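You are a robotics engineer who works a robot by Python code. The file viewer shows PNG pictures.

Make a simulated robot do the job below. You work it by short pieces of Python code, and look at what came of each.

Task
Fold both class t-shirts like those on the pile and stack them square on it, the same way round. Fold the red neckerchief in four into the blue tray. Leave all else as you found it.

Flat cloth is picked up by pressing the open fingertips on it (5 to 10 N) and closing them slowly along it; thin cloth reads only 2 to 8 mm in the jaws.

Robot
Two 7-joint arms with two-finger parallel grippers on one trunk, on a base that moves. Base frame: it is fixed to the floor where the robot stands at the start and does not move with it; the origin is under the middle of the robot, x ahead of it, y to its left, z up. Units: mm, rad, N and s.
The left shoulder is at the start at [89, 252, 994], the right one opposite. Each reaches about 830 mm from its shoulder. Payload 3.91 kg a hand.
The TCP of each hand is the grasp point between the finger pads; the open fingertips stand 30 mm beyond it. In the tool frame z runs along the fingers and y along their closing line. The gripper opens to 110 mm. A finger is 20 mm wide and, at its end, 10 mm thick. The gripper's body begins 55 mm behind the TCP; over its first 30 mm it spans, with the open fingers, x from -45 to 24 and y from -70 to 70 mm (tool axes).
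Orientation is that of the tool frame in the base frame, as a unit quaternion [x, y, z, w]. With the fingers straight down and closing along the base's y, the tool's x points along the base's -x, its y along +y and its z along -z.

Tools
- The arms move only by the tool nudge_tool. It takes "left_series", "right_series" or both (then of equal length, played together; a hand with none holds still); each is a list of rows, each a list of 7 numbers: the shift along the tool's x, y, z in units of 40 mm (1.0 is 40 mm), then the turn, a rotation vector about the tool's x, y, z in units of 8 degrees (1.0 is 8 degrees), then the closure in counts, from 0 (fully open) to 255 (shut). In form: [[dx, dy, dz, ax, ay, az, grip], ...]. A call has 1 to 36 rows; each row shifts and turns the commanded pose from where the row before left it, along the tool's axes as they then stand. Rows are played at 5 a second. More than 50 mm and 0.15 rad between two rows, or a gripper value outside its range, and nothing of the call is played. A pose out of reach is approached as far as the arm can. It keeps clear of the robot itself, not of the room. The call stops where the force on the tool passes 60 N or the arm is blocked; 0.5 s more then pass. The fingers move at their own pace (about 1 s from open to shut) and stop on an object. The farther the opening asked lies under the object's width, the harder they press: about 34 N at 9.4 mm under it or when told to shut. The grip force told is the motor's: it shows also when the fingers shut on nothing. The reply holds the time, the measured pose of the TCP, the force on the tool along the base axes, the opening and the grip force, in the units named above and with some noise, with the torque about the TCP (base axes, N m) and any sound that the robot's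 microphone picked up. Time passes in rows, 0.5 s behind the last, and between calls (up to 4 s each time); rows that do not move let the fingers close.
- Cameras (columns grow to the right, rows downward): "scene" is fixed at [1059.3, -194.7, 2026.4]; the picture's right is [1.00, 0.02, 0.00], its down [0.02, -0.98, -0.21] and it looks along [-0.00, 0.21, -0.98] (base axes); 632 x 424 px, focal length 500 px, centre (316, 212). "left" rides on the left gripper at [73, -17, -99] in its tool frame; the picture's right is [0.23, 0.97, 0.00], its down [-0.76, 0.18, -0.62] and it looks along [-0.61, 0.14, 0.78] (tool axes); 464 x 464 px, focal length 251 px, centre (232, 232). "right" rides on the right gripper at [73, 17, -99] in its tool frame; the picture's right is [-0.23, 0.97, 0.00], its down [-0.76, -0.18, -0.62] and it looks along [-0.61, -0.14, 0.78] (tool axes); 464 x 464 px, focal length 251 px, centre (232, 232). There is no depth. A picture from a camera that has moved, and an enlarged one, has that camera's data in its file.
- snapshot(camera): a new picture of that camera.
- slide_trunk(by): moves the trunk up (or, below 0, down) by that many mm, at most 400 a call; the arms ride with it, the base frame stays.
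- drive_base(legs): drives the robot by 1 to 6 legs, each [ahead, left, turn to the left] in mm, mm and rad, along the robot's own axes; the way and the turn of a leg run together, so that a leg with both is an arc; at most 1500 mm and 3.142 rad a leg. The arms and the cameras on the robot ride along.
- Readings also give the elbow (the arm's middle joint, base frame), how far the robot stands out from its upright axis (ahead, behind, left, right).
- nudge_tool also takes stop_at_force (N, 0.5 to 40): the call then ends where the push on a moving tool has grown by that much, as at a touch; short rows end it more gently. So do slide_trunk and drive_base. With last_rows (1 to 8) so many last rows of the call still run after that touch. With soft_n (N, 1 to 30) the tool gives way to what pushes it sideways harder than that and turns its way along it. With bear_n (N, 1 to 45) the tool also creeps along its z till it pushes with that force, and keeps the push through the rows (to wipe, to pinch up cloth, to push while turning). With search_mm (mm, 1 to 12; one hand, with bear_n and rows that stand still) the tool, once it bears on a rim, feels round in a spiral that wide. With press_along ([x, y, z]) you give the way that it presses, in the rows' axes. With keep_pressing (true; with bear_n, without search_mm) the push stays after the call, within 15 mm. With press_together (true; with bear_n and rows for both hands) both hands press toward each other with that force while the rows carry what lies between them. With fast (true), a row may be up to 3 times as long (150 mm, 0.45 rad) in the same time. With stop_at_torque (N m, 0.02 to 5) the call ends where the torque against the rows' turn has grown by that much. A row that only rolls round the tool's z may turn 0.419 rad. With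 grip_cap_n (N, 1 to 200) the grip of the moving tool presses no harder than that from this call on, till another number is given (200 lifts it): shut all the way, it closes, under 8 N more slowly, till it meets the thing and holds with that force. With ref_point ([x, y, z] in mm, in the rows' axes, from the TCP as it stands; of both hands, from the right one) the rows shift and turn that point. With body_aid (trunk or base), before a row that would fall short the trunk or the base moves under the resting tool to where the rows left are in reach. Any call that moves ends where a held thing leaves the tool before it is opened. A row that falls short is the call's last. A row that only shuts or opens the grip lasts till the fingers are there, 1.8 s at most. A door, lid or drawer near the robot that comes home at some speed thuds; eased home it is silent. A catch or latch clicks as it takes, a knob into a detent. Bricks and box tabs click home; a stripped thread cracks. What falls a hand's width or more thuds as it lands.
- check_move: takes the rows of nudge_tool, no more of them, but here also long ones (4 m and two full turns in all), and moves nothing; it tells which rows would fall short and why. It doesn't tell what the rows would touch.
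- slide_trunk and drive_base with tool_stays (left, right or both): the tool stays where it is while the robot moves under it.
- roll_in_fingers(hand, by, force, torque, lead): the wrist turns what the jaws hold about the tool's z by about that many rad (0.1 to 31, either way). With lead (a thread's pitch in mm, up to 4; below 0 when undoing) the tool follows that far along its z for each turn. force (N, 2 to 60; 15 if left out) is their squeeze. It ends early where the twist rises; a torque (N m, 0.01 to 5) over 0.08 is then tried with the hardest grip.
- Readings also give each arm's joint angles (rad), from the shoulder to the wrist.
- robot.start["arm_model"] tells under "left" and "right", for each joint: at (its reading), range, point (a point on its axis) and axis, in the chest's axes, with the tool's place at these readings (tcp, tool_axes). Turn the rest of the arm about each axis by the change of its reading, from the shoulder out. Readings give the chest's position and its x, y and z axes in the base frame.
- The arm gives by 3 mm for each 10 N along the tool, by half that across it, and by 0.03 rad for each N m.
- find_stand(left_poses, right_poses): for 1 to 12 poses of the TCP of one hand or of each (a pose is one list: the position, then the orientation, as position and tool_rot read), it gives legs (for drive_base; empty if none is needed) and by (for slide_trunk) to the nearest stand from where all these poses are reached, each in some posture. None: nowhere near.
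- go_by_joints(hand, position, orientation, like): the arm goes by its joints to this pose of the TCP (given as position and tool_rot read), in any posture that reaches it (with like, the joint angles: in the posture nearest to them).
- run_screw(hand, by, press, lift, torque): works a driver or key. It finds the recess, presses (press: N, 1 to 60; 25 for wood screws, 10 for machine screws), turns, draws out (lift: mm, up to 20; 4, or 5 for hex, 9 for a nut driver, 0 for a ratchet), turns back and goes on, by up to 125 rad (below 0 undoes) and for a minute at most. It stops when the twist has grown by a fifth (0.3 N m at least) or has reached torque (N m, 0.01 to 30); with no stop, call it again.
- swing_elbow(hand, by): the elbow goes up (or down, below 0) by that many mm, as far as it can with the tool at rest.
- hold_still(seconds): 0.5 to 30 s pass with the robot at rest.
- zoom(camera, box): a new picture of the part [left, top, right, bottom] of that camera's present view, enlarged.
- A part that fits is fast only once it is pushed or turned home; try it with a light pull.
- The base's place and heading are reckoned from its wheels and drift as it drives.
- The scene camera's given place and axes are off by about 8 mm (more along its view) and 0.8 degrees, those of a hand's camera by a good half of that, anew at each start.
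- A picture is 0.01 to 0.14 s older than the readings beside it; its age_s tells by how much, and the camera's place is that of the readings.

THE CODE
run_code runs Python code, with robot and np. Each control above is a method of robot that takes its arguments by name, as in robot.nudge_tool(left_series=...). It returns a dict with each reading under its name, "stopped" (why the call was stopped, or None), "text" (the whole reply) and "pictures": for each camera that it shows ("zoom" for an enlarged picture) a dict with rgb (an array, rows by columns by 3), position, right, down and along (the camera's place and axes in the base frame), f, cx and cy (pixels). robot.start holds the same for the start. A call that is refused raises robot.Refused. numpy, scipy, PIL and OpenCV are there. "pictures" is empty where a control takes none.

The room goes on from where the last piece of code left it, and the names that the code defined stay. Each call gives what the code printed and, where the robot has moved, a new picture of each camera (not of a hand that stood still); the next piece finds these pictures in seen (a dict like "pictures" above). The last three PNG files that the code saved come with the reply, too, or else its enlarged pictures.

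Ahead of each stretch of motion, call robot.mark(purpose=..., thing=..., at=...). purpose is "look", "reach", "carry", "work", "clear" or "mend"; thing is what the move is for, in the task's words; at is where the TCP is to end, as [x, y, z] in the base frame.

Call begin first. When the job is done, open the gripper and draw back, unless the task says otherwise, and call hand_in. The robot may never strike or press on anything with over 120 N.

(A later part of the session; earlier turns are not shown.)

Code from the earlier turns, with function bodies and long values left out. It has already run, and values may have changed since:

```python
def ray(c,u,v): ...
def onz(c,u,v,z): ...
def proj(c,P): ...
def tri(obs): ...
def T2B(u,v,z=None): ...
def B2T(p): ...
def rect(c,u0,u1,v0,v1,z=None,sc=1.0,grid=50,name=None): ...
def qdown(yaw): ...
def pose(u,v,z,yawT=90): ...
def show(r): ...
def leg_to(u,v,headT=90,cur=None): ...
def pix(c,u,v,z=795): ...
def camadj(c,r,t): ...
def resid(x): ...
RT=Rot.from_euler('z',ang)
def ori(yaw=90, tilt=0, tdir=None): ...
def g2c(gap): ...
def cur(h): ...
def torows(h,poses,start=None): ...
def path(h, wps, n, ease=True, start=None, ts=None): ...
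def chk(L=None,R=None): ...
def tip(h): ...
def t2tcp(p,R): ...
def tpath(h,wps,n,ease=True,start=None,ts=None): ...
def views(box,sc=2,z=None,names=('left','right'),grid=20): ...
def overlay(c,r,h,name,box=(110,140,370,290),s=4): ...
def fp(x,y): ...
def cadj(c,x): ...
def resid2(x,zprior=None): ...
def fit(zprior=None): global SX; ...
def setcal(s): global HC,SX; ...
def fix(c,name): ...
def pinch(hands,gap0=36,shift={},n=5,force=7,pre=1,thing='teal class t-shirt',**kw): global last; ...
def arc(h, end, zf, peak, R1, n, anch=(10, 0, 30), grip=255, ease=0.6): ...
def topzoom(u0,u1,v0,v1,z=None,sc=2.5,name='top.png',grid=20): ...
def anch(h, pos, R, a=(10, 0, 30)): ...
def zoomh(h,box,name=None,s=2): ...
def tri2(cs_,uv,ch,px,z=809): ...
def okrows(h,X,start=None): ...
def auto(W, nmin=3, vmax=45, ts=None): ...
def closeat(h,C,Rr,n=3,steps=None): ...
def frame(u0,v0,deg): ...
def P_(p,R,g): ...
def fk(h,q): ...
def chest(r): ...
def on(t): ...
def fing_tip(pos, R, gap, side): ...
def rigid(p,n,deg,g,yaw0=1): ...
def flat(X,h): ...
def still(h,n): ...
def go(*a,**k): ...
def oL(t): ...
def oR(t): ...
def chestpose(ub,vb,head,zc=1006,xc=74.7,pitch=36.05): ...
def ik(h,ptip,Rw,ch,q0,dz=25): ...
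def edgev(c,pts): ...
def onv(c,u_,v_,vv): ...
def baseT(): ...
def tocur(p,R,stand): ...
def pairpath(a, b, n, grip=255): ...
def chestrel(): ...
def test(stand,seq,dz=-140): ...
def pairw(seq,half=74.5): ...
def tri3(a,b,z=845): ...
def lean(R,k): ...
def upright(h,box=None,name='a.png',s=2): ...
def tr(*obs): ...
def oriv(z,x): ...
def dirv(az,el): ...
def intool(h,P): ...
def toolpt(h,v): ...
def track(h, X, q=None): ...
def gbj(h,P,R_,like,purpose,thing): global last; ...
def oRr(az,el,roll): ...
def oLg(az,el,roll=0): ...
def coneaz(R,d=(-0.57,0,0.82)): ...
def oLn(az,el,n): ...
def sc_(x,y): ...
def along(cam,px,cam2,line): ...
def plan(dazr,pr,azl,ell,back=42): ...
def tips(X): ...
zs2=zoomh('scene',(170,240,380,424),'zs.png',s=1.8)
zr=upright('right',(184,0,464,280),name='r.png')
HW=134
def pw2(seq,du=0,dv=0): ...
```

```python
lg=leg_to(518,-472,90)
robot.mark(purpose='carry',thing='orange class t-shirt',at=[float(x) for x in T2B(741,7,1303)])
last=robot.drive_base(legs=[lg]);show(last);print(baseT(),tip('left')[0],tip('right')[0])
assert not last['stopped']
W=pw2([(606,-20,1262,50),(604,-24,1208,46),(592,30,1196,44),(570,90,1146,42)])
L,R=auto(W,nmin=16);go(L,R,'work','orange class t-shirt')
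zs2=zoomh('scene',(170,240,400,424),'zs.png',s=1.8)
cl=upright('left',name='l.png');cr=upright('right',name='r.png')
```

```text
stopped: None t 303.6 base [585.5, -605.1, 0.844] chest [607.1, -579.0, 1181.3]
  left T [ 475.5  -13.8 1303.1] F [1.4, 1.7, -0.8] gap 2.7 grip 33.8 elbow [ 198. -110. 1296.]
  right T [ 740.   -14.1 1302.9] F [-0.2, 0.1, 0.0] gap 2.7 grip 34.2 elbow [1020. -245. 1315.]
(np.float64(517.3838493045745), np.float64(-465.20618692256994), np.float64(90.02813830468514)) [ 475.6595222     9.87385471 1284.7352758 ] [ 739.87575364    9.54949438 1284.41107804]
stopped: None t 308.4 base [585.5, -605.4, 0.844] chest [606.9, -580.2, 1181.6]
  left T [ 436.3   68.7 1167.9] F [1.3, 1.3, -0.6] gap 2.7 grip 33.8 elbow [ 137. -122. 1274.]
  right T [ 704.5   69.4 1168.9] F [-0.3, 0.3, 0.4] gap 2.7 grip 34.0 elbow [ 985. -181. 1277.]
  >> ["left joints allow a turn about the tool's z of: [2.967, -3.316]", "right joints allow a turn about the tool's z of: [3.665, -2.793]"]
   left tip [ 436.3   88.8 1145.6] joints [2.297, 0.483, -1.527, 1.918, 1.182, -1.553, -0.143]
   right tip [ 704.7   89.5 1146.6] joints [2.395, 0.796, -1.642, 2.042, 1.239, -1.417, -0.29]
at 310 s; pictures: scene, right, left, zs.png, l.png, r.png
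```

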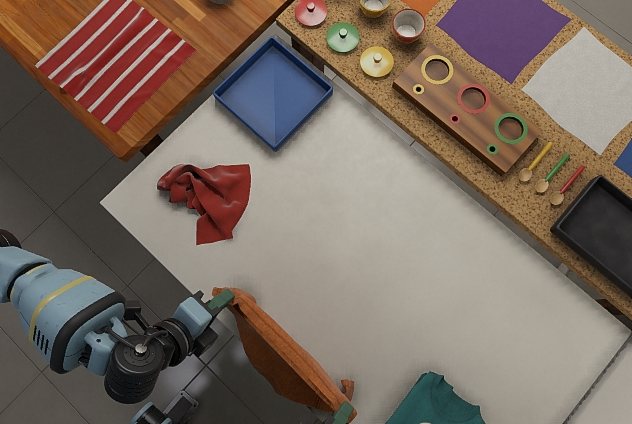

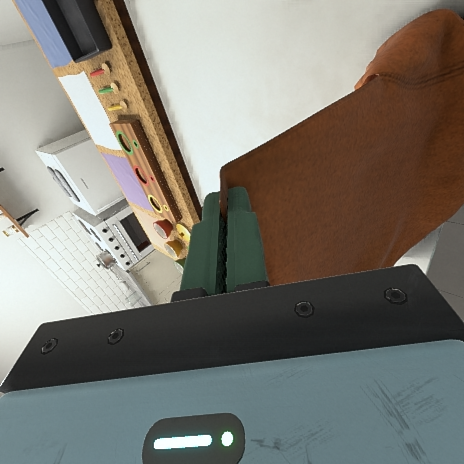

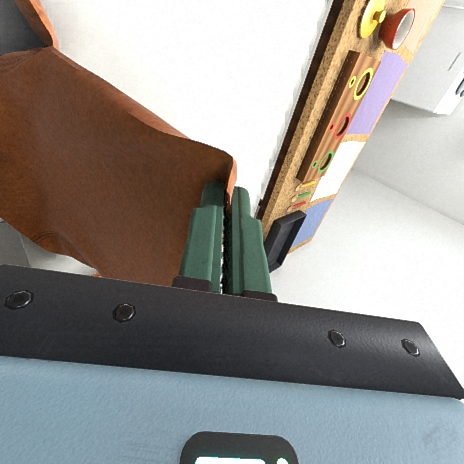

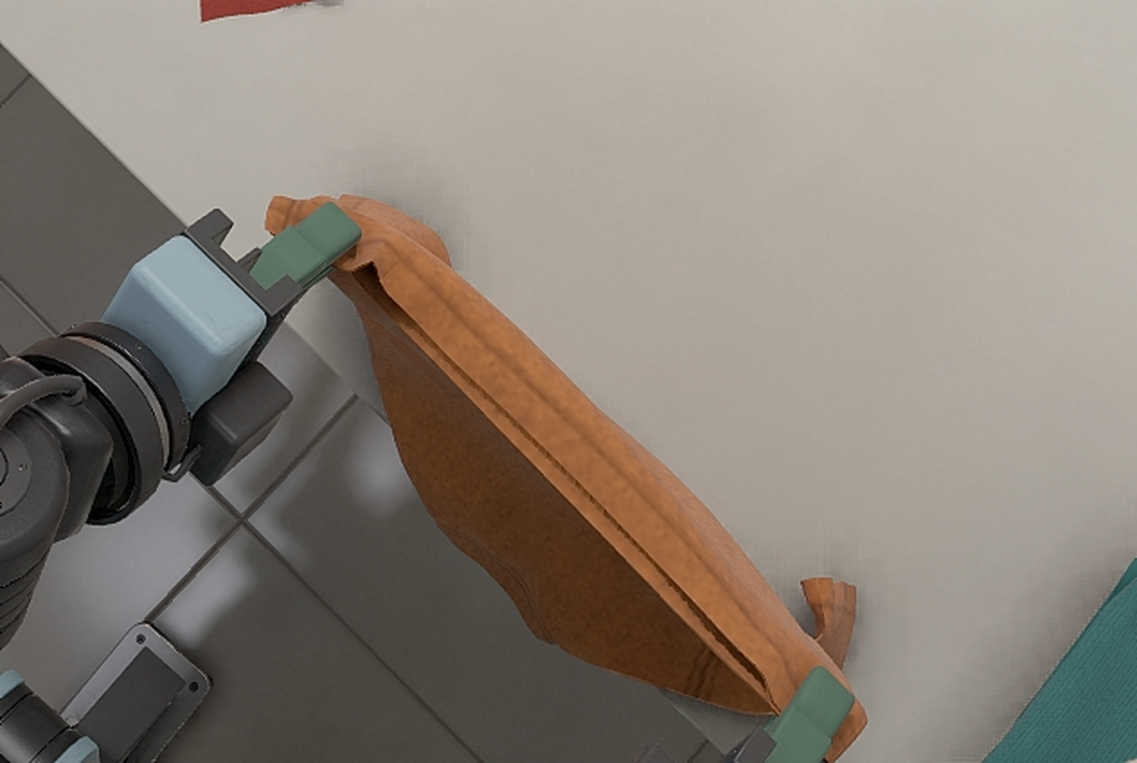

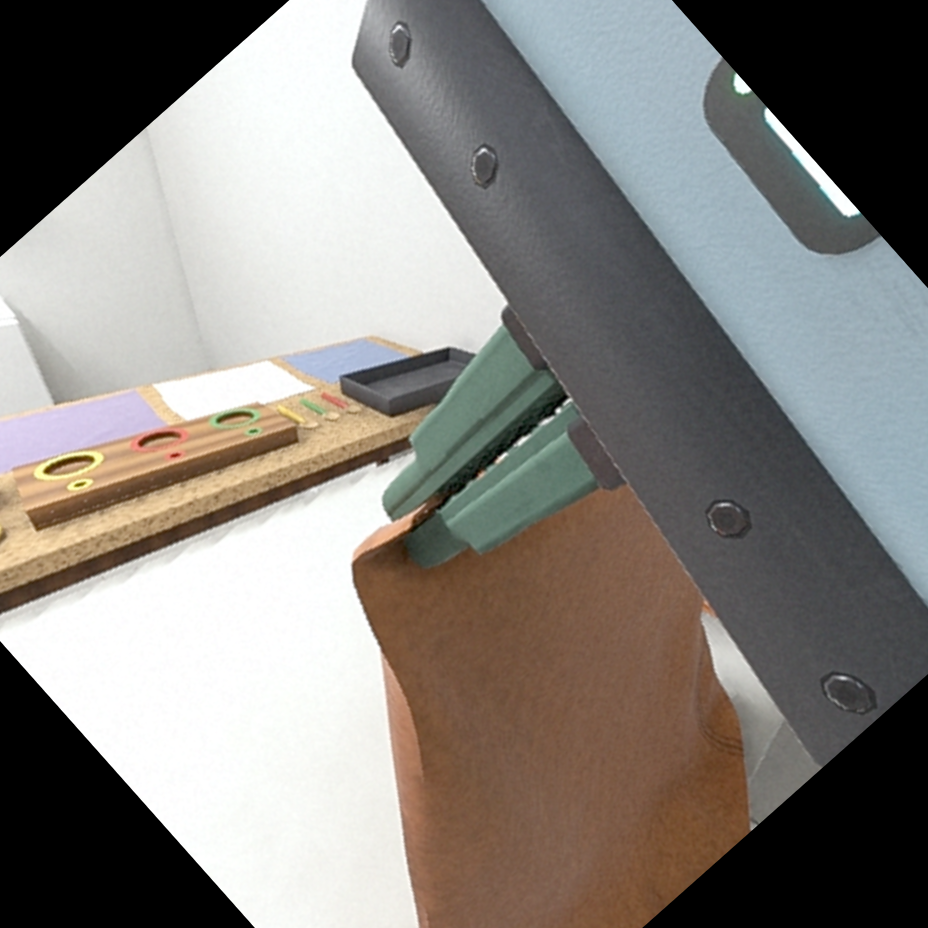

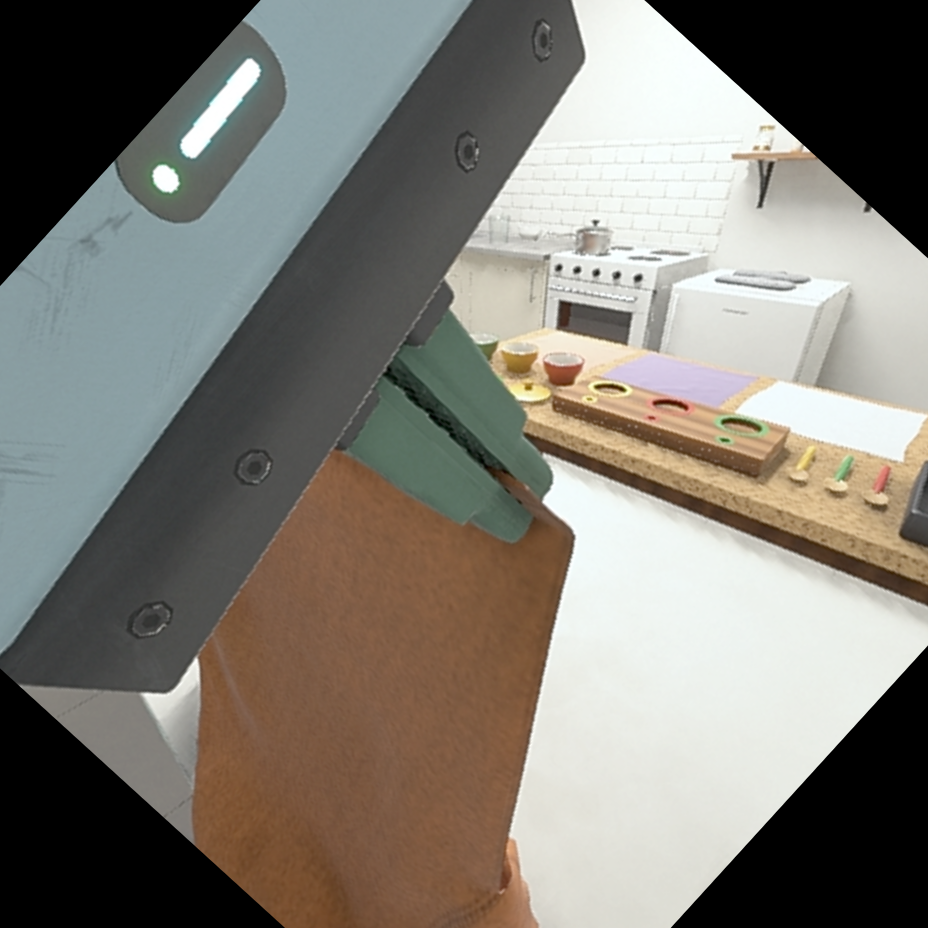

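```python
zr2=upright('right',(320,0,464,144),name='r.png');zl2=upright('left',(0,0,144,144),name='l.png')
zs3=zoomh('scene',(300,365,390,424),'zs.png',s=1.6)
o=np.array([0,0])
for px in [(440,530),(545,640),(770,712)]: print(px,np.round(B2T(onz(zs2,px[0]+6,px[1]-6,800))))
```

```text
(440, 530) [540. -22. 800.]
(545, 640) [625. -24. 800.]
(770, 712) [744.  33. 800.]
at 310 s; pictures: r.png, l.png, zs.png
```

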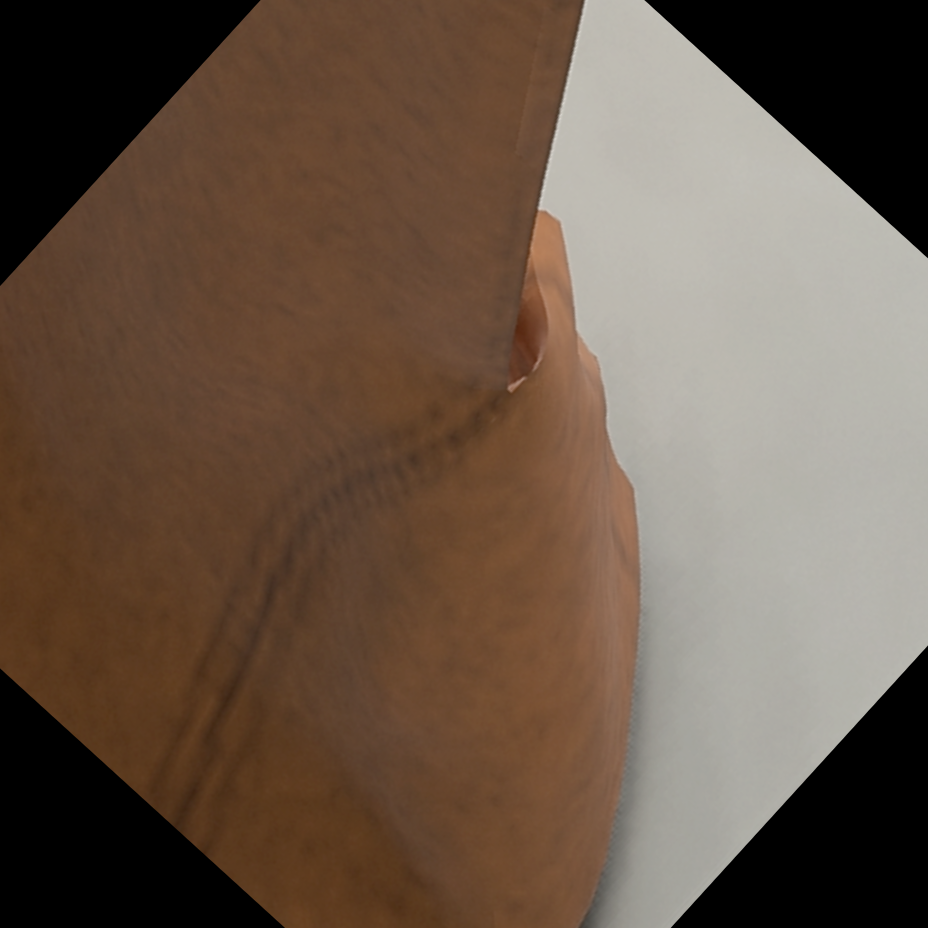

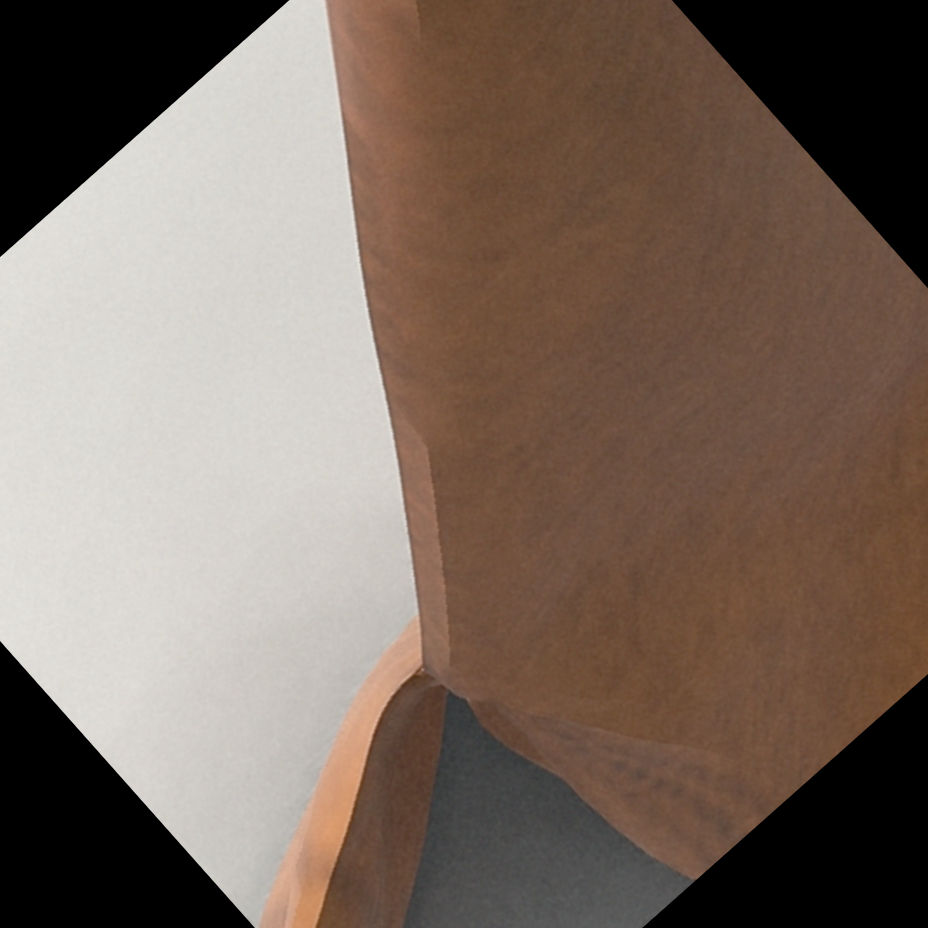

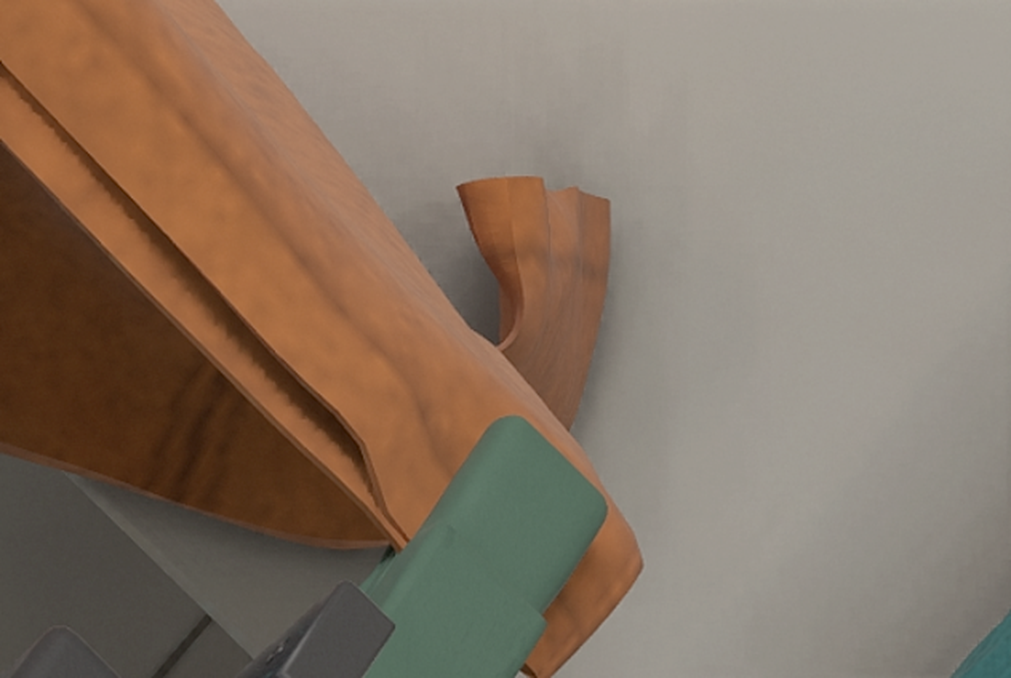

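```python
W=pw2([(545,100,1130,41),(510,113,1118,40),(478,130,1103,39)])
L,R=auto(W,nmin=9);go(L,R,'work','orange class t-shirt')
zs2=zoomh('scene',(170,240,400,424),'zs.png',s=1.8)
cr=upright('right',name='r.png')
```

```text
stopped: None t 311.9 base [585.5, -605.3, 0.844] chest [607.2, -580.0, 1181.1]
  left T [ 344.1  110.8 1126.3] F [1.4, 1.2, -0.2] gap 2.7 grip 34.0 elbow [  72. -148. 1235.]
  right T [ 611.4  111.5 1127.1] F [-0.3, 0.1, 0.0] gap 2.7 grip 34.2 elbow [ 900. -121. 1269.]
  >> ["left joints allow a turn about the tool's z of: [2.618, -3.84]", "right joints allow a turn about the tool's z of: [3.665, -2.793]"]
   left tip [ 344.1  129.8 1103. ] joints [2.197, 0.707, -1.55, 1.888, 1.15, -1.419, -0.361]
   right tip [ 611.2  130.4 1103.8] joints [2.299, 0.492, -1.672, 1.796, 1.201, -1.382, -0.215]
at 312 s; pictures: scene, right, left, zs.png, r.png
```

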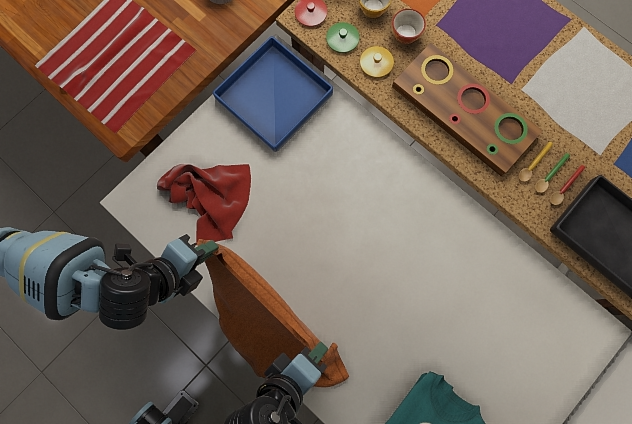

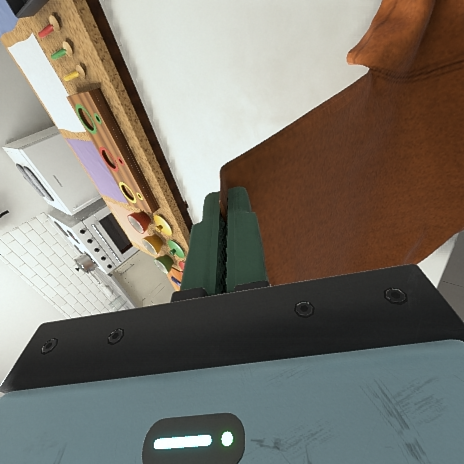

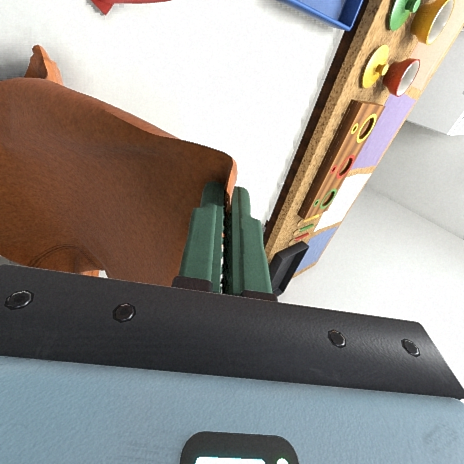

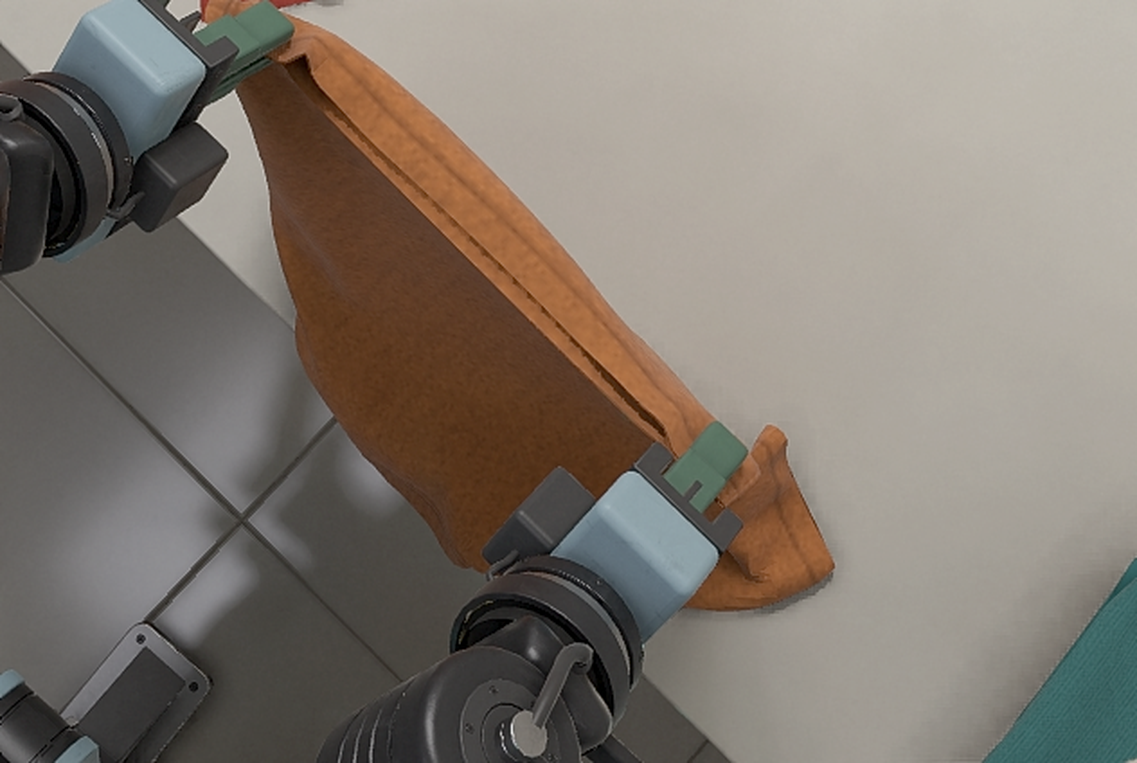

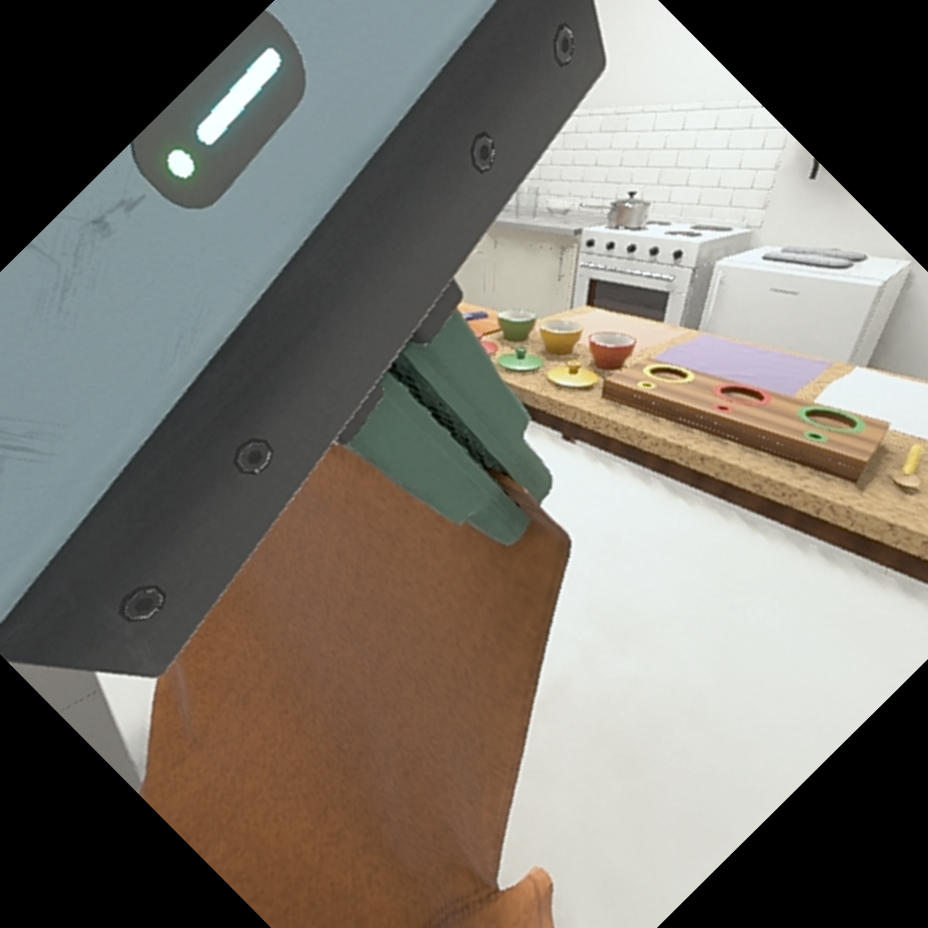

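```python
zl2=upright('left',(0,0,200,200),name='l.png')
for px in [(38,48),(62,85),(25,78),(0,82)]:
    p,d=ray(fix(seen['left'],'left'),*px);d=RT.inv().apply(d);p=B2T(p);print(px,[np.round(p+d*(z-p[2])/d[2]) for z in(900,860,810)])
zs3=zoomh('scene',(170,220,280,330),'zs.png',s=1.6)
```

```text
(38, 48) [array([316.,  83., 900.]), array([322.,  89., 860.]), array([330.,  97., 810.])]
(62, 85) [array([342.,  96., 900.]), array([352., 104., 860.]), array([364., 114., 810.])]
(25, 78) [array([339.,  70., 900.]), array([348.,  74., 860.]), array([360.,  79., 810.])]
(0, 82) [array([344.,  53., 900.]), array([354.,  55., 860.]), array([366.,  57., 810.])]
at 312 s; pictures: l.png, zs.png
```

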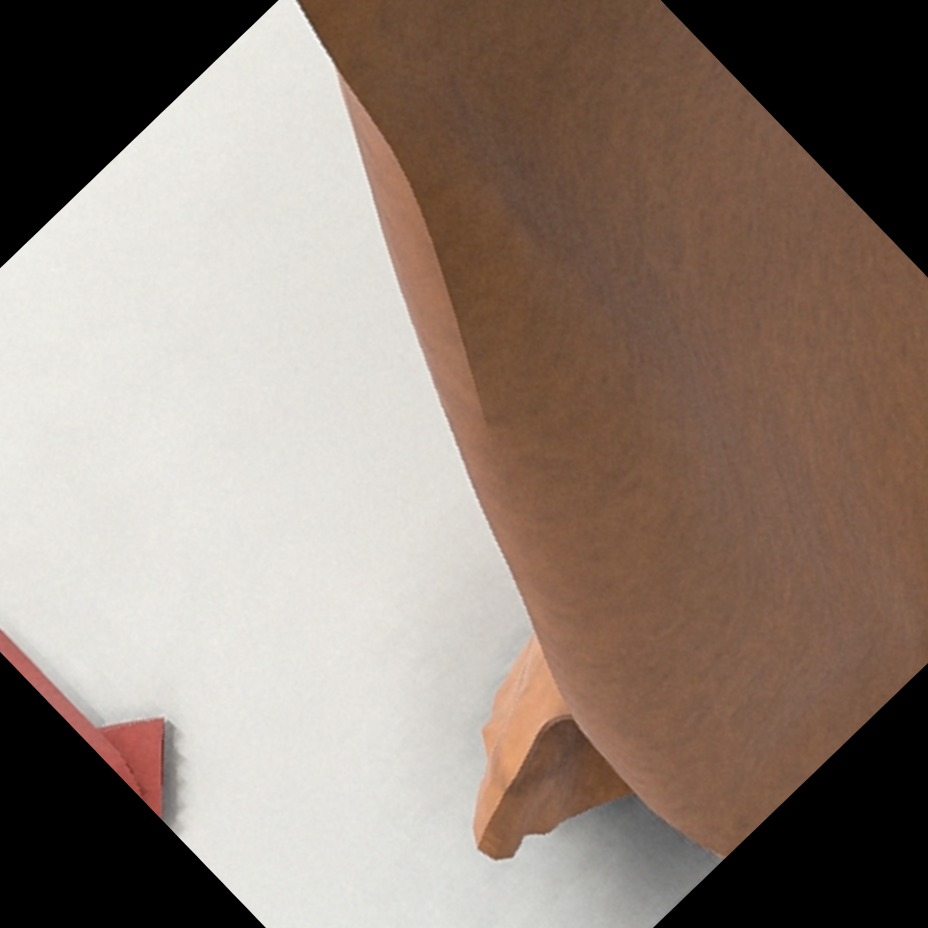

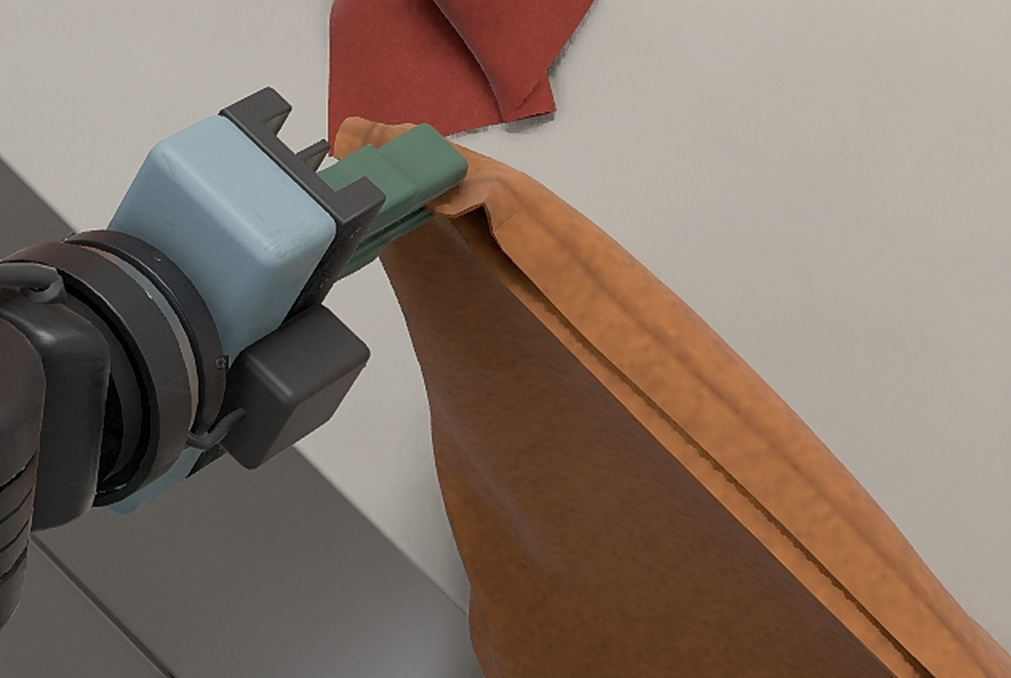

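```python
W={'left':[((400,130,1118),oL(39),255),((455,138,1112),oL(39),255),((482,150,1092),oL(38),255)],
   'right':[((666,138,1092),oR(39),255),((720,150,1078),oR(39),255),((748,160,1070),oR(38),255)]}
L,R=auto(W,nmin=11);go(L,R,'work','orange class t-shirt')
zs2=zoomh('scene',(190,240,420,424),'zs.png',s=1.8)
zl2=upright('left',(0,0,220,220),name='l.png')
```

```text
stopped: None t 315.1 base [585.6, -605.4, 0.844] chest [607.3, -579.9, 1180.8]
  left T [ 483.3  132.2 1115.7] F [0.9, 1.4, -0.4] gap 2.7 grip 33.6 elbow [ 196.  -95. 1244.]
  right T [ 748.2  140.8 1093.8] F [0.0, -0.3, 0.6] gap 2.7 grip 33.8 elbow [ 989. -170. 1234.]
  >> ["left joints allow a turn about the tool's z of: [2.793, -4.189]", "right joints allow a turn about the tool's z of: [3.665, -2.618]"]
   left tip [ 483.3  150.6 1092. ] joints [2.19, 0.297, -1.578, 1.593, 1.143, -1.449, -0.248]
   right tip [ 748.2  159.3 1070.2] joints [2.236, 0.81, -1.709, 1.81, 1.183, -1.232, -0.487]
at 316 s; pictures: scene, right, left, zs.png, l.png
```

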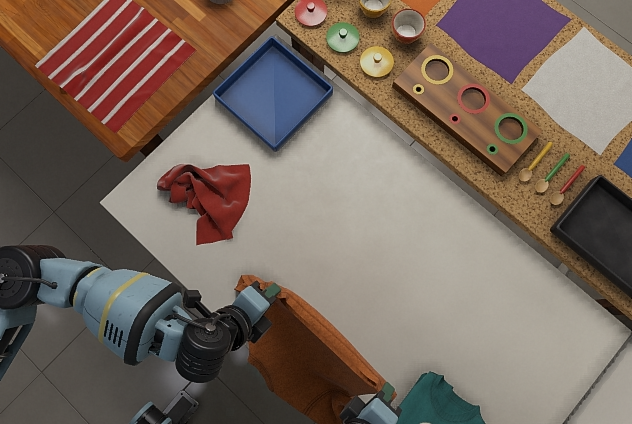

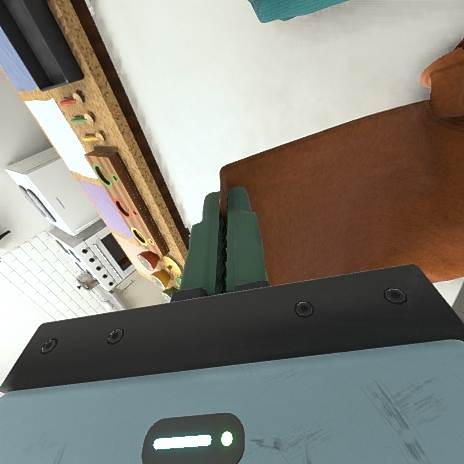

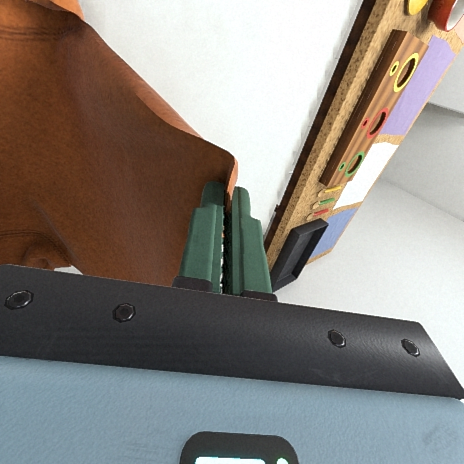

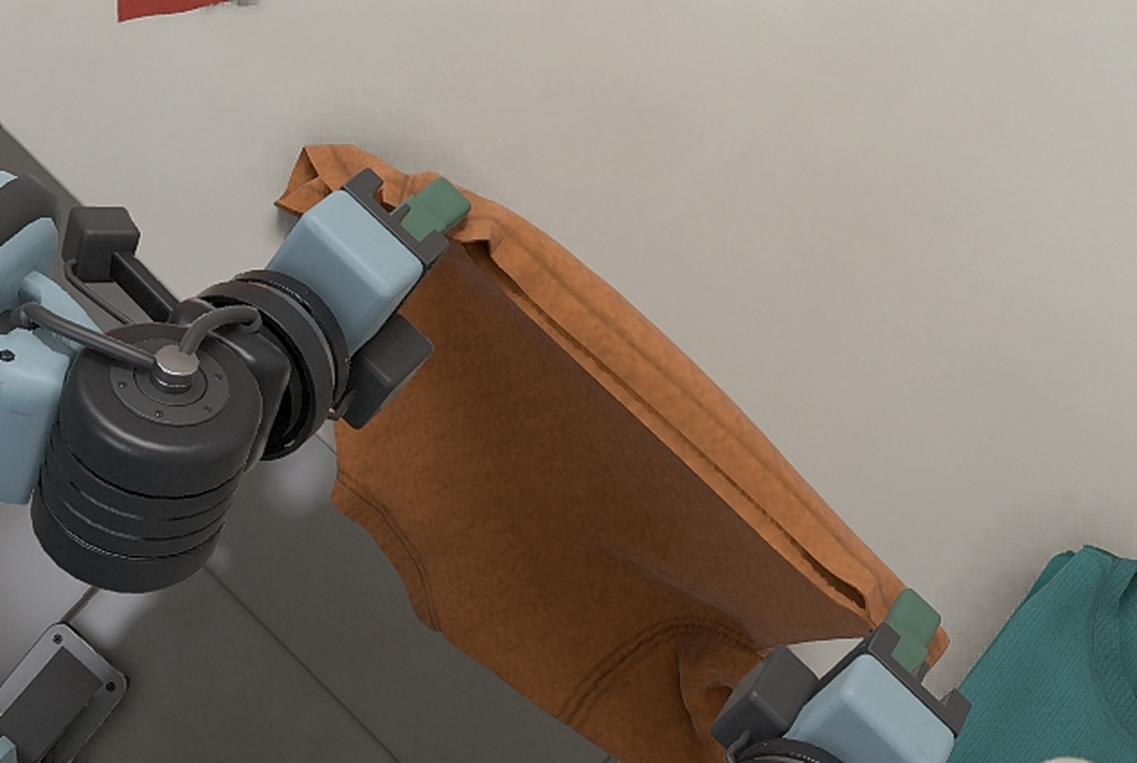

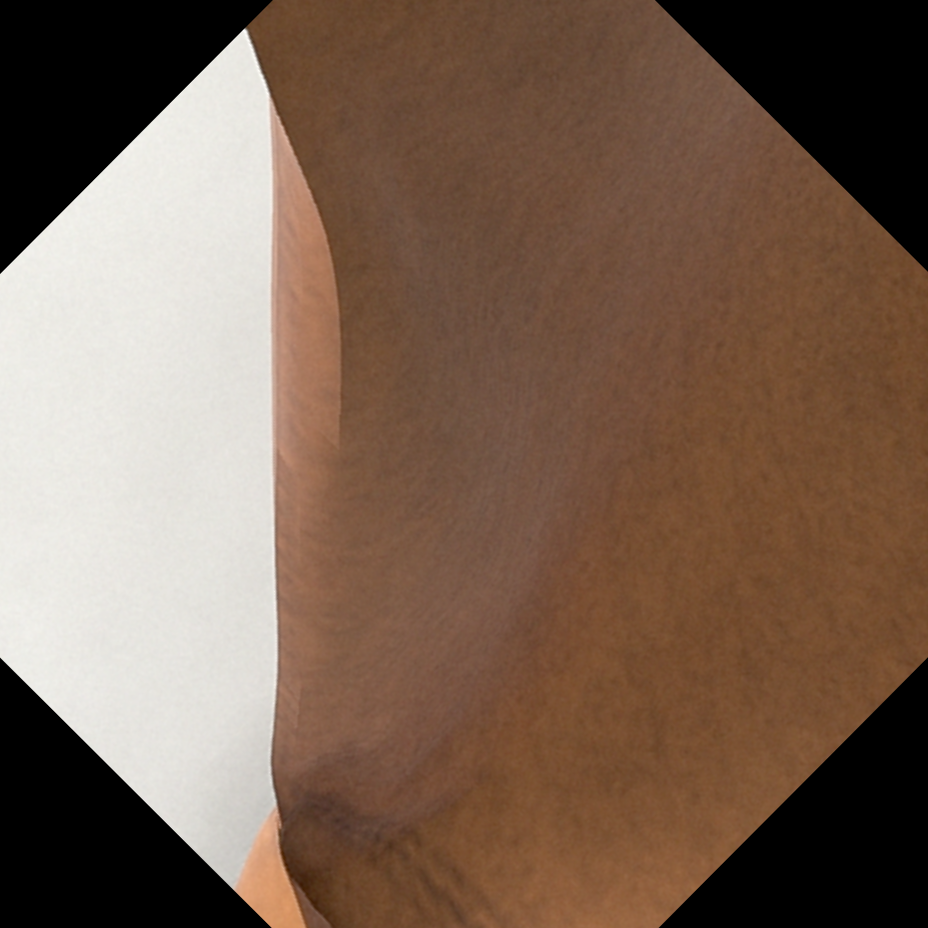

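```python
for px in [(332,497),(440,630),(277,205),(305,147)]: print(px,np.round(B2T(onz(zs2,px[0]+6,px[1]-6,806))))
W=pw2([(590,200,1036,36),(570,262,976,36)])
L,R=auto(W,nmin=10);print(chk(L,R)['text'][:200])
```

```text
(332, 497) [517. -17. 806.]
(440, 630) [612. -28. 806.]
(277, 205) [379.  79. 806.]
(305, 147) [367. 115. 806.]
every row is in reach
at 316 s; pictures: scene
```

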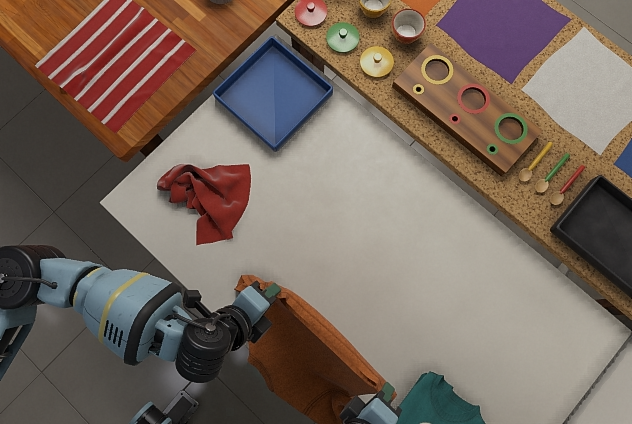

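```python
W=pw2([(590,200,1036,36),(568,262,976,34)])
L,R=auto(W,nmin=9);go(L,R,'work','orange class t-shirt')
SR=(595,-222,80)
b=baseT();chs=chestpose(*SR,**chestrel())
for h,p,Rr in [('left',(434,262,976),oL(34)),('right',(702,262,976),oR(34)),('left',(432,402,815),oL(10)),('right',(700,402,815),oR(10)),('left',(725,415,807),ori(80,6,0)),('right',(815,100,807),ori(80,0)),('right',(490,100,820),ori(80,25,0)),('left',(580,415,820),ori(80,25,0))]:
    q,e,P=ik(h,p,Rr,chs,np.array(last[h+'_joint angles']));print(h,p,round(e,1),np.round(q,2),'elbow',np.round(P[3]))
zs2=zoomh('scene',(190,240,420,424),'zs.png',s=1.8)
print(last['text'][-900:])
```

```text
stopped: None t 318.3 base [585.5, -605.3, 0.844] chest [607.1, -580.0, 1181.6]
  left T [ 432.7  245.3 1000.7] F [0.9, 1.0, -0.3] gap 2.7 grip 33.9 elbow [ 218.  -83. 1175.]
  right T [ 702.9  245.3 1000.4] F [-0.2, -0.1, 0.6] gap 2.7 grip 33.9 elbow [ 892. -103. 1188.]
  >> ["left joints allow a turn about the tool's z of: [2.443, -4.363]", "right joints allow a turn about the tool's z of: [3.84, -2.269]"]
   left tip [432.7 262.1 975.9] joints [1.983, 0.227, -1.646, 1.094, 1.126, -1.147, -0.583]
   right tip [702.9 262.2 975.6] joints [2.033, 0.469, -1.731, 1.237, 1.208, -1.054, -0.663]
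left (434, 262, 976) 0.0 [ 2.08  1.01 -1.76  2.44  0.95 -1.5   0.08] elbow [ 128.  116. 1191.]
right (702, 262, 976) 0.0 [ 2.04  0.39 -1.69  2.05  0.99 -1.43 -0.01] elbow [1004.   82. 1191.]
left (432, 402, 815) 0.0 [ 1.82  0.71 -1.78  1.46  1.33 -1.16 -0.56] elbow [ 211.  170. 1128.]
right (700, 402, 815) 0.0 [ 1.86 -0.07 -1.95  0.78  1.64 -1.1  -0.86] elbow [ 857.  116. 1127.]
left (725, 415, 807) 14.9 [ 1.7  -0.3  -1.32  0.19  1.28 -1.29  0.47] elbow [ 531.  147. 1098.]
right (815, 100, 807) 0.0 [ 1.83  0.72 -1.92  2.18  1.22 -1.28  1.53] elbow [1094.   11. 1125.]
right (490, 100, 820) 34.8 [ 1.44 -0.39 -1.61  1.34  1.03 -2.    1.72] elbow [ 744.   63. 1022.]
left (580, 415, 820) 0.2 [ 1.81  0.45 -1.79  1.09  1.93 -0.95  0.49] elbow [ 293.  196. 1116.]
9, 1.0, -0.3]
left_torque: [-0.12, -0.01, -0.03]
left_finger_gap: 2.7
left_grasp_force: 33.9
left_joint angles: [1.983, 0.227, -1.646, 1.094, 1.126, -1.147, -0.583]
left_elbow: [616.1, -120.9, 1174.9]
right_position: [1196.5, -197.7, 1000.4]
right_tool_rot: [0.893, -0.341, 0.103, -0.275]
right_ft_force: [-0.2, -0.1, 0.6]
right_torque: [0.05, 0.03, 0.04]
right_finger_gap: 2.7
right_grasp_force: 33.9
right_joint angles: [2.033, 0.469, -1.731, 1.237, 1.208, -1.054, -0.663]
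right_elbow: [1106.1, -583.9, 1188.1]
left joints allow a turn about the tool's z of: [2.443, -4.363]
right joints allow a turn about the tool's z of: [3.84, -2.269]
trunk travel left (down, up): [-434.0, 81.0]
robot x, y, heading: [585.5, -605.3, 0.844]
stands out: [740.0, 280.0, 370.0, 450.0]
chest position: [607.1, -580.0, 1181.6]
chest axes: [[0.6112, 0.6886, -0.3902], [-0.7479, 0.6639, 0.0], [0.2591, 0.2918, 0.9207]]
at 318 s; pictures: scene, right, left, zs.png
```

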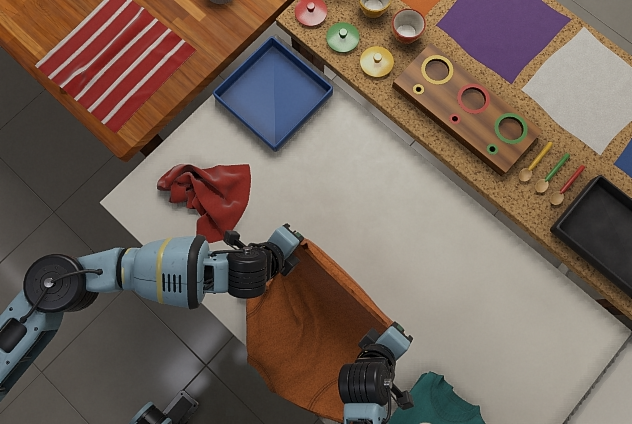

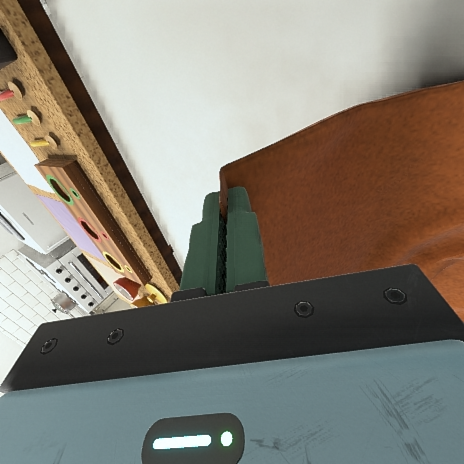

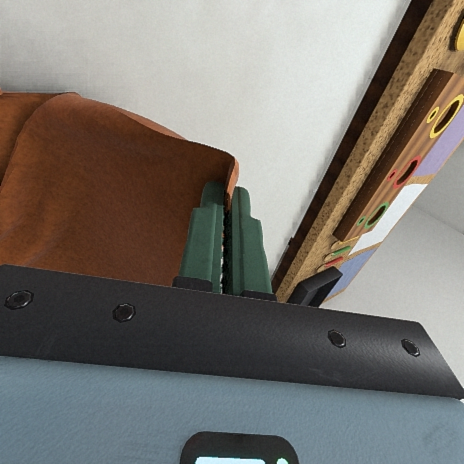

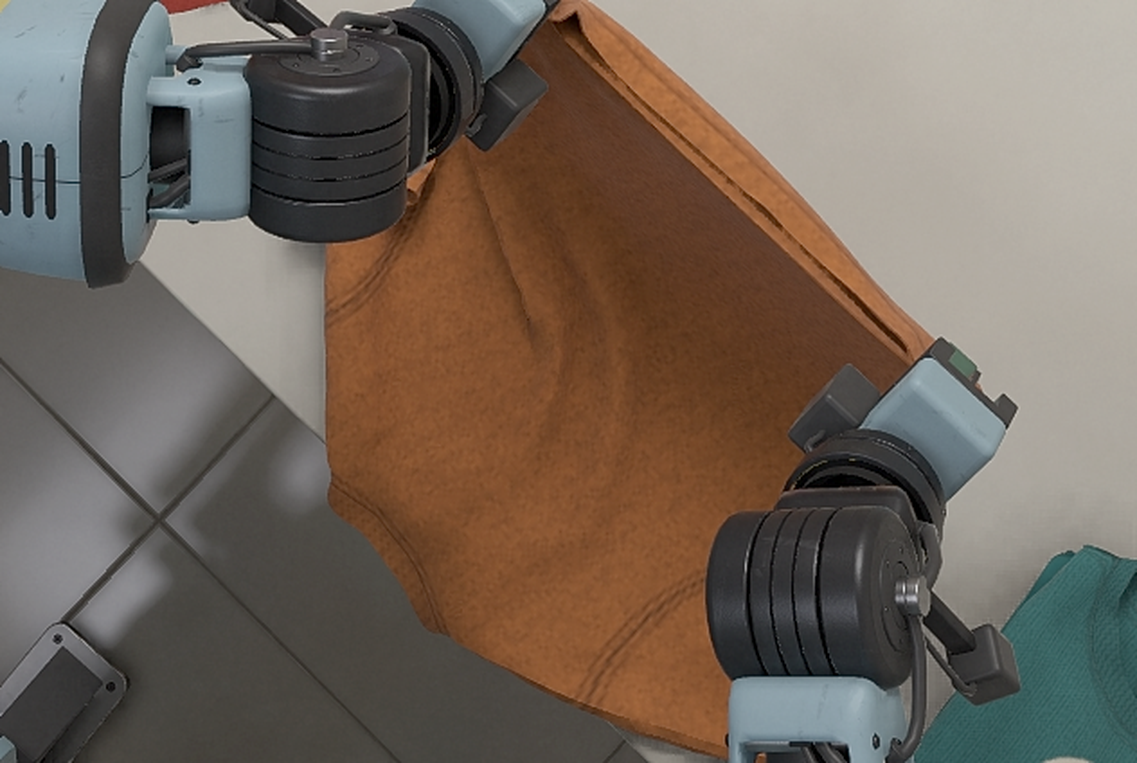

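```python
for px in [(327,315),(585,700),(332,497),(440,630)]: print(px,np.round(B2T(onz(zs2,px[0]+6,px[1]-6,808))))
qL=np.array([1.8,0.5,-1.75,1.3,1.4,-1.15,0]);qR=np.array([1.8,0.4,-1.8,1.4,1.3,-1.2,0.5])
def test(st,poses,rel=None):
    chs=chestpose(*st,**(rel or chestrel()));out=[]
    for h,p,Rr in poses:
        q,e,P=ik(h,p,Rr,chs,qL if h=='left' else qR);d=np.linalg.norm(P[5]-P[1])
        out.append('%s%d j2=%.2f j6=%.2f%s%s'%(h[0],d,q[1],q[5],' ERR%d'%e if e>1 else '',' eu%d'%P[3][0] if P[3][0]>1050 else ''))
    return out
PL=[('left',(420,430,815),oL(15)),('right',(690,430,815),oR(15))]
PR=[('left',(715,440,807),ori(90,6,0)),('left',(575,440,820),ori(90,15,0)),('right',(800,125,807),ori(90,0)),('right',(490,125,820),ori(90,12,0))]
low=dict(zc=1006,xc=74.7,pitch=36.05)
for st in [(600,-205,75),(620,-205,72),(580,-200,70),(540,-200,60),(515,-200,52)]:
    for nm,rel in(('high',None),('low',low)): print(st,nm,test(st,PL+PR,rel))
```

```text
(327, 315) [445.  54. 808.]
(585, 700) [697.  -0. 808.]
(332, 497) [517. -17. 808.]
(440, 630) [612. -28. 808.]
(600, -205, 75) high ['l488 j2=0.91 j6=-1.12', 'r633 j2=-0.31 j6=-0.99', 'l637 j2=-0.10 j6=-1.14', 'l568 j2=0.53 j6=-1.05', 'r379 j2=0.54 j6=-1.27 eu1075', 'r533 j2=-0.39 j6=-1.83 ERR21']
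(600, -205, 75) low ['l428 j2=1.05 j6=-1.41', 'r583 j2=-0.07 j6=-1.35', 'l583 j2=0.20 j6=-1.43', 'l512 j2=0.69 j6=-1.31', 'r316 j2=0.60 j6=-1.53 eu1100', 'r493 j2=-0.39 j6=-1.63 ERR34']
(620, -205, 72) high ['l474 j2=1.04 j6=-1.12', 'r638 j2=-0.39 j6=-1.13 ERR10', 'l614 j2=0.15 j6=-1.14', 'l550 j2=0.68 j6=-1.05', 'r394 j2=0.42 j6=-1.27 eu1076', 'r526 j2=-0.39 j6=-1.81 ERR51']
(620, -205, 72) low ['l415 j2=1.18 j6=-1.40', 'r603 j2=-0.23 j6=-1.34', 'l559 j2=0.36 j6=-1.43', 'l494 j2=0.83 j6=-1.31', 'r334 j2=0.47 j6=-1.53 eu1101', 'r489 j2=-0.39 j6=-1.56 ERR65']
(580, -200, 70) high ['l465 j2=1.01 j6=-1.15', 'r640 j2=-0.39 j6=-1.12 ERR3', 'l621 j2=0.08 j6=-1.14', 'l547 j2=0.65 j6=-1.04', 'r392 j2=0.50 j6=-1.27 eu1064', 'r524 j2=-0.39 j6=-1.86 ERR25']
(580, -200, 70) low ['l405 j2=1.15 j6=-1.43', 'r596 j2=-0.16 j6=-1.34', 'l566 j2=0.31 j6=-1.43', 'l491 j2=0.80 j6=-1.30', 'r330 j2=0.56 j6=-1.53 eu1091', 'r483 j2=-0.39 j6=-1.60 ERR41']
(540, -200, 60) high ['l434 j2=1.20 j6=-1.18', 'r634 j2=-0.39 j6=-1.09 ERR37', 'l600 j2=0.32 j6=-1.14', 'l518 j2=0.86 j6=-1.03', 'r432 j2=0.39 j6=-1.27', 'r513 j2=-0.39 j6=-1.88 ERR34']
(540, -200, 60) low ['l373 j2=1.34 j6=-1.45', 'r625 j2=-0.39 j6=-1.37 ERR4', 'l544 j2=0.50 j6=-1.43', 'l462 j2=1.00 j6=-1.29', 'r373 j2=0.45 j6=-1.53 eu1061', 'r471 j2=-0.39 j6=-1.55 ERR54']
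(515, -200, 52) high ['l410 j2=1.36 j6=-1.20', 'r627 j2=-0.39 j6=-1.06 ERR70', 'l580 j2=0.51 j6=-1.14', 'l496 j2=1.03 j6=-1.02', 'r466 j2=0.27 j6=-1.26', 'r505 j2=-0.39 j6=-1.89 ERR46']
(515, -200, 52) low ['l351 j2=1.54 j6=-1.57', 'r615 j2=-0.39 j6=-1.30 ERR41', 'l523 j2=0.68 j6=-1.42', 'l439 j2=1.17 j6=-1.29', 'r410 j2=0.33 j6=-1.53', 'r463 j2=-0.39 j6=-1.49 ERR69']
at 318 s; pictures: none, as the robot has not moved
```

```python
def marg(st,poses,rel):
    chs=chestpose(*st,**rel);m=[]
    for h,p,Rr in poses:
        q,e,P=ik(h,p,Rr,chs,qL if h=='left' else qR);d=np.linalg.norm(P[5]-P[1])
        m.append(min((630-d)/300,q[1]+0.25,1.95-abs(q[5]),(1085-P[3][0])/200,(d-275)/200)-e/50)
    return min(m)
high=chestrel()
PR=[('left',(715,385,807),ori(90,6,0)),('left',(575,385,820),ori(90,10,0)),('right',(795,135,807),ori(90,0)),('right',(500,135,820),ori(90,8,0))]
PLf=[('left',(395,385,807),ori(90,6,180)),('left',(535,385,820),ori(90,10,180)),('right',(315,135,807),ori(90,0)),('right',(610,135,820),ori(90,8,180))]
for nm,PP,us in(('R',PR,(420,460,500,540)),('L',PLf,(260,300,340,380))):
    res=[]
    for rn,rel in(('high',high),('low',low)):
        for u in us:
            for v in(-205,-260):
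                for hd in(45,60,72,84):
                    res.append((round(marg((u,v,hd),PP,rel),2),rn,u,v,hd))
    res.sort(reverse=True);print(nm,res[:7],[r for r in res if r[1]=='high'][:4])
```

```text
R [(np.float64(0.08), 'low', 420, -205, 60), (np.float64(0.06), 'low', 500, -205, 72), (np.float64(0.05), 'low', 460, -205, 72), (np.float64(0.01), 'low', 500, -260, 72), (np.float64(0.01), 'low', 420, -260, 60), (np.float64(0.0), 'low', 540, -205, 84), (np.float64(-0.03), 'low', 460, -205, 60)] [(np.float64(-0.03), 'high', 500, -205, 72), (np.float64(-0.05), 'high', 460, -205, 60), (np.float64(-0.05), 'high', 420, -205, 60), (np.float64(-0.08), 'high', 540, -205, 72)]
L [(np.float64(0.04), 'low', 340, -205, 72), (np.float64(0.03), 'low', 260, -205, 60), (np.float64(-0.02), 'low', 300, -205, 60), (np.float64(-0.04), 'low', 380, -205, 72), (np.float64(-0.04), 'high', 300, -205, 60), (np.float64(-0.06), 'low', 380, -260, 72), (np.float64(-0.06), 'low', 300, -260, 60)] [(np.float64(-0.04), 'high', 300, -205, 60), (np.float64(-0.07), 'high', 380, -205, 72), (np.float64(-0.14), 'high', 340, -205, 60), (np.float64(-0.15), 'high', 260, -205, 45)]
at 318 s; pictures: none, as the robot has not moved
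```

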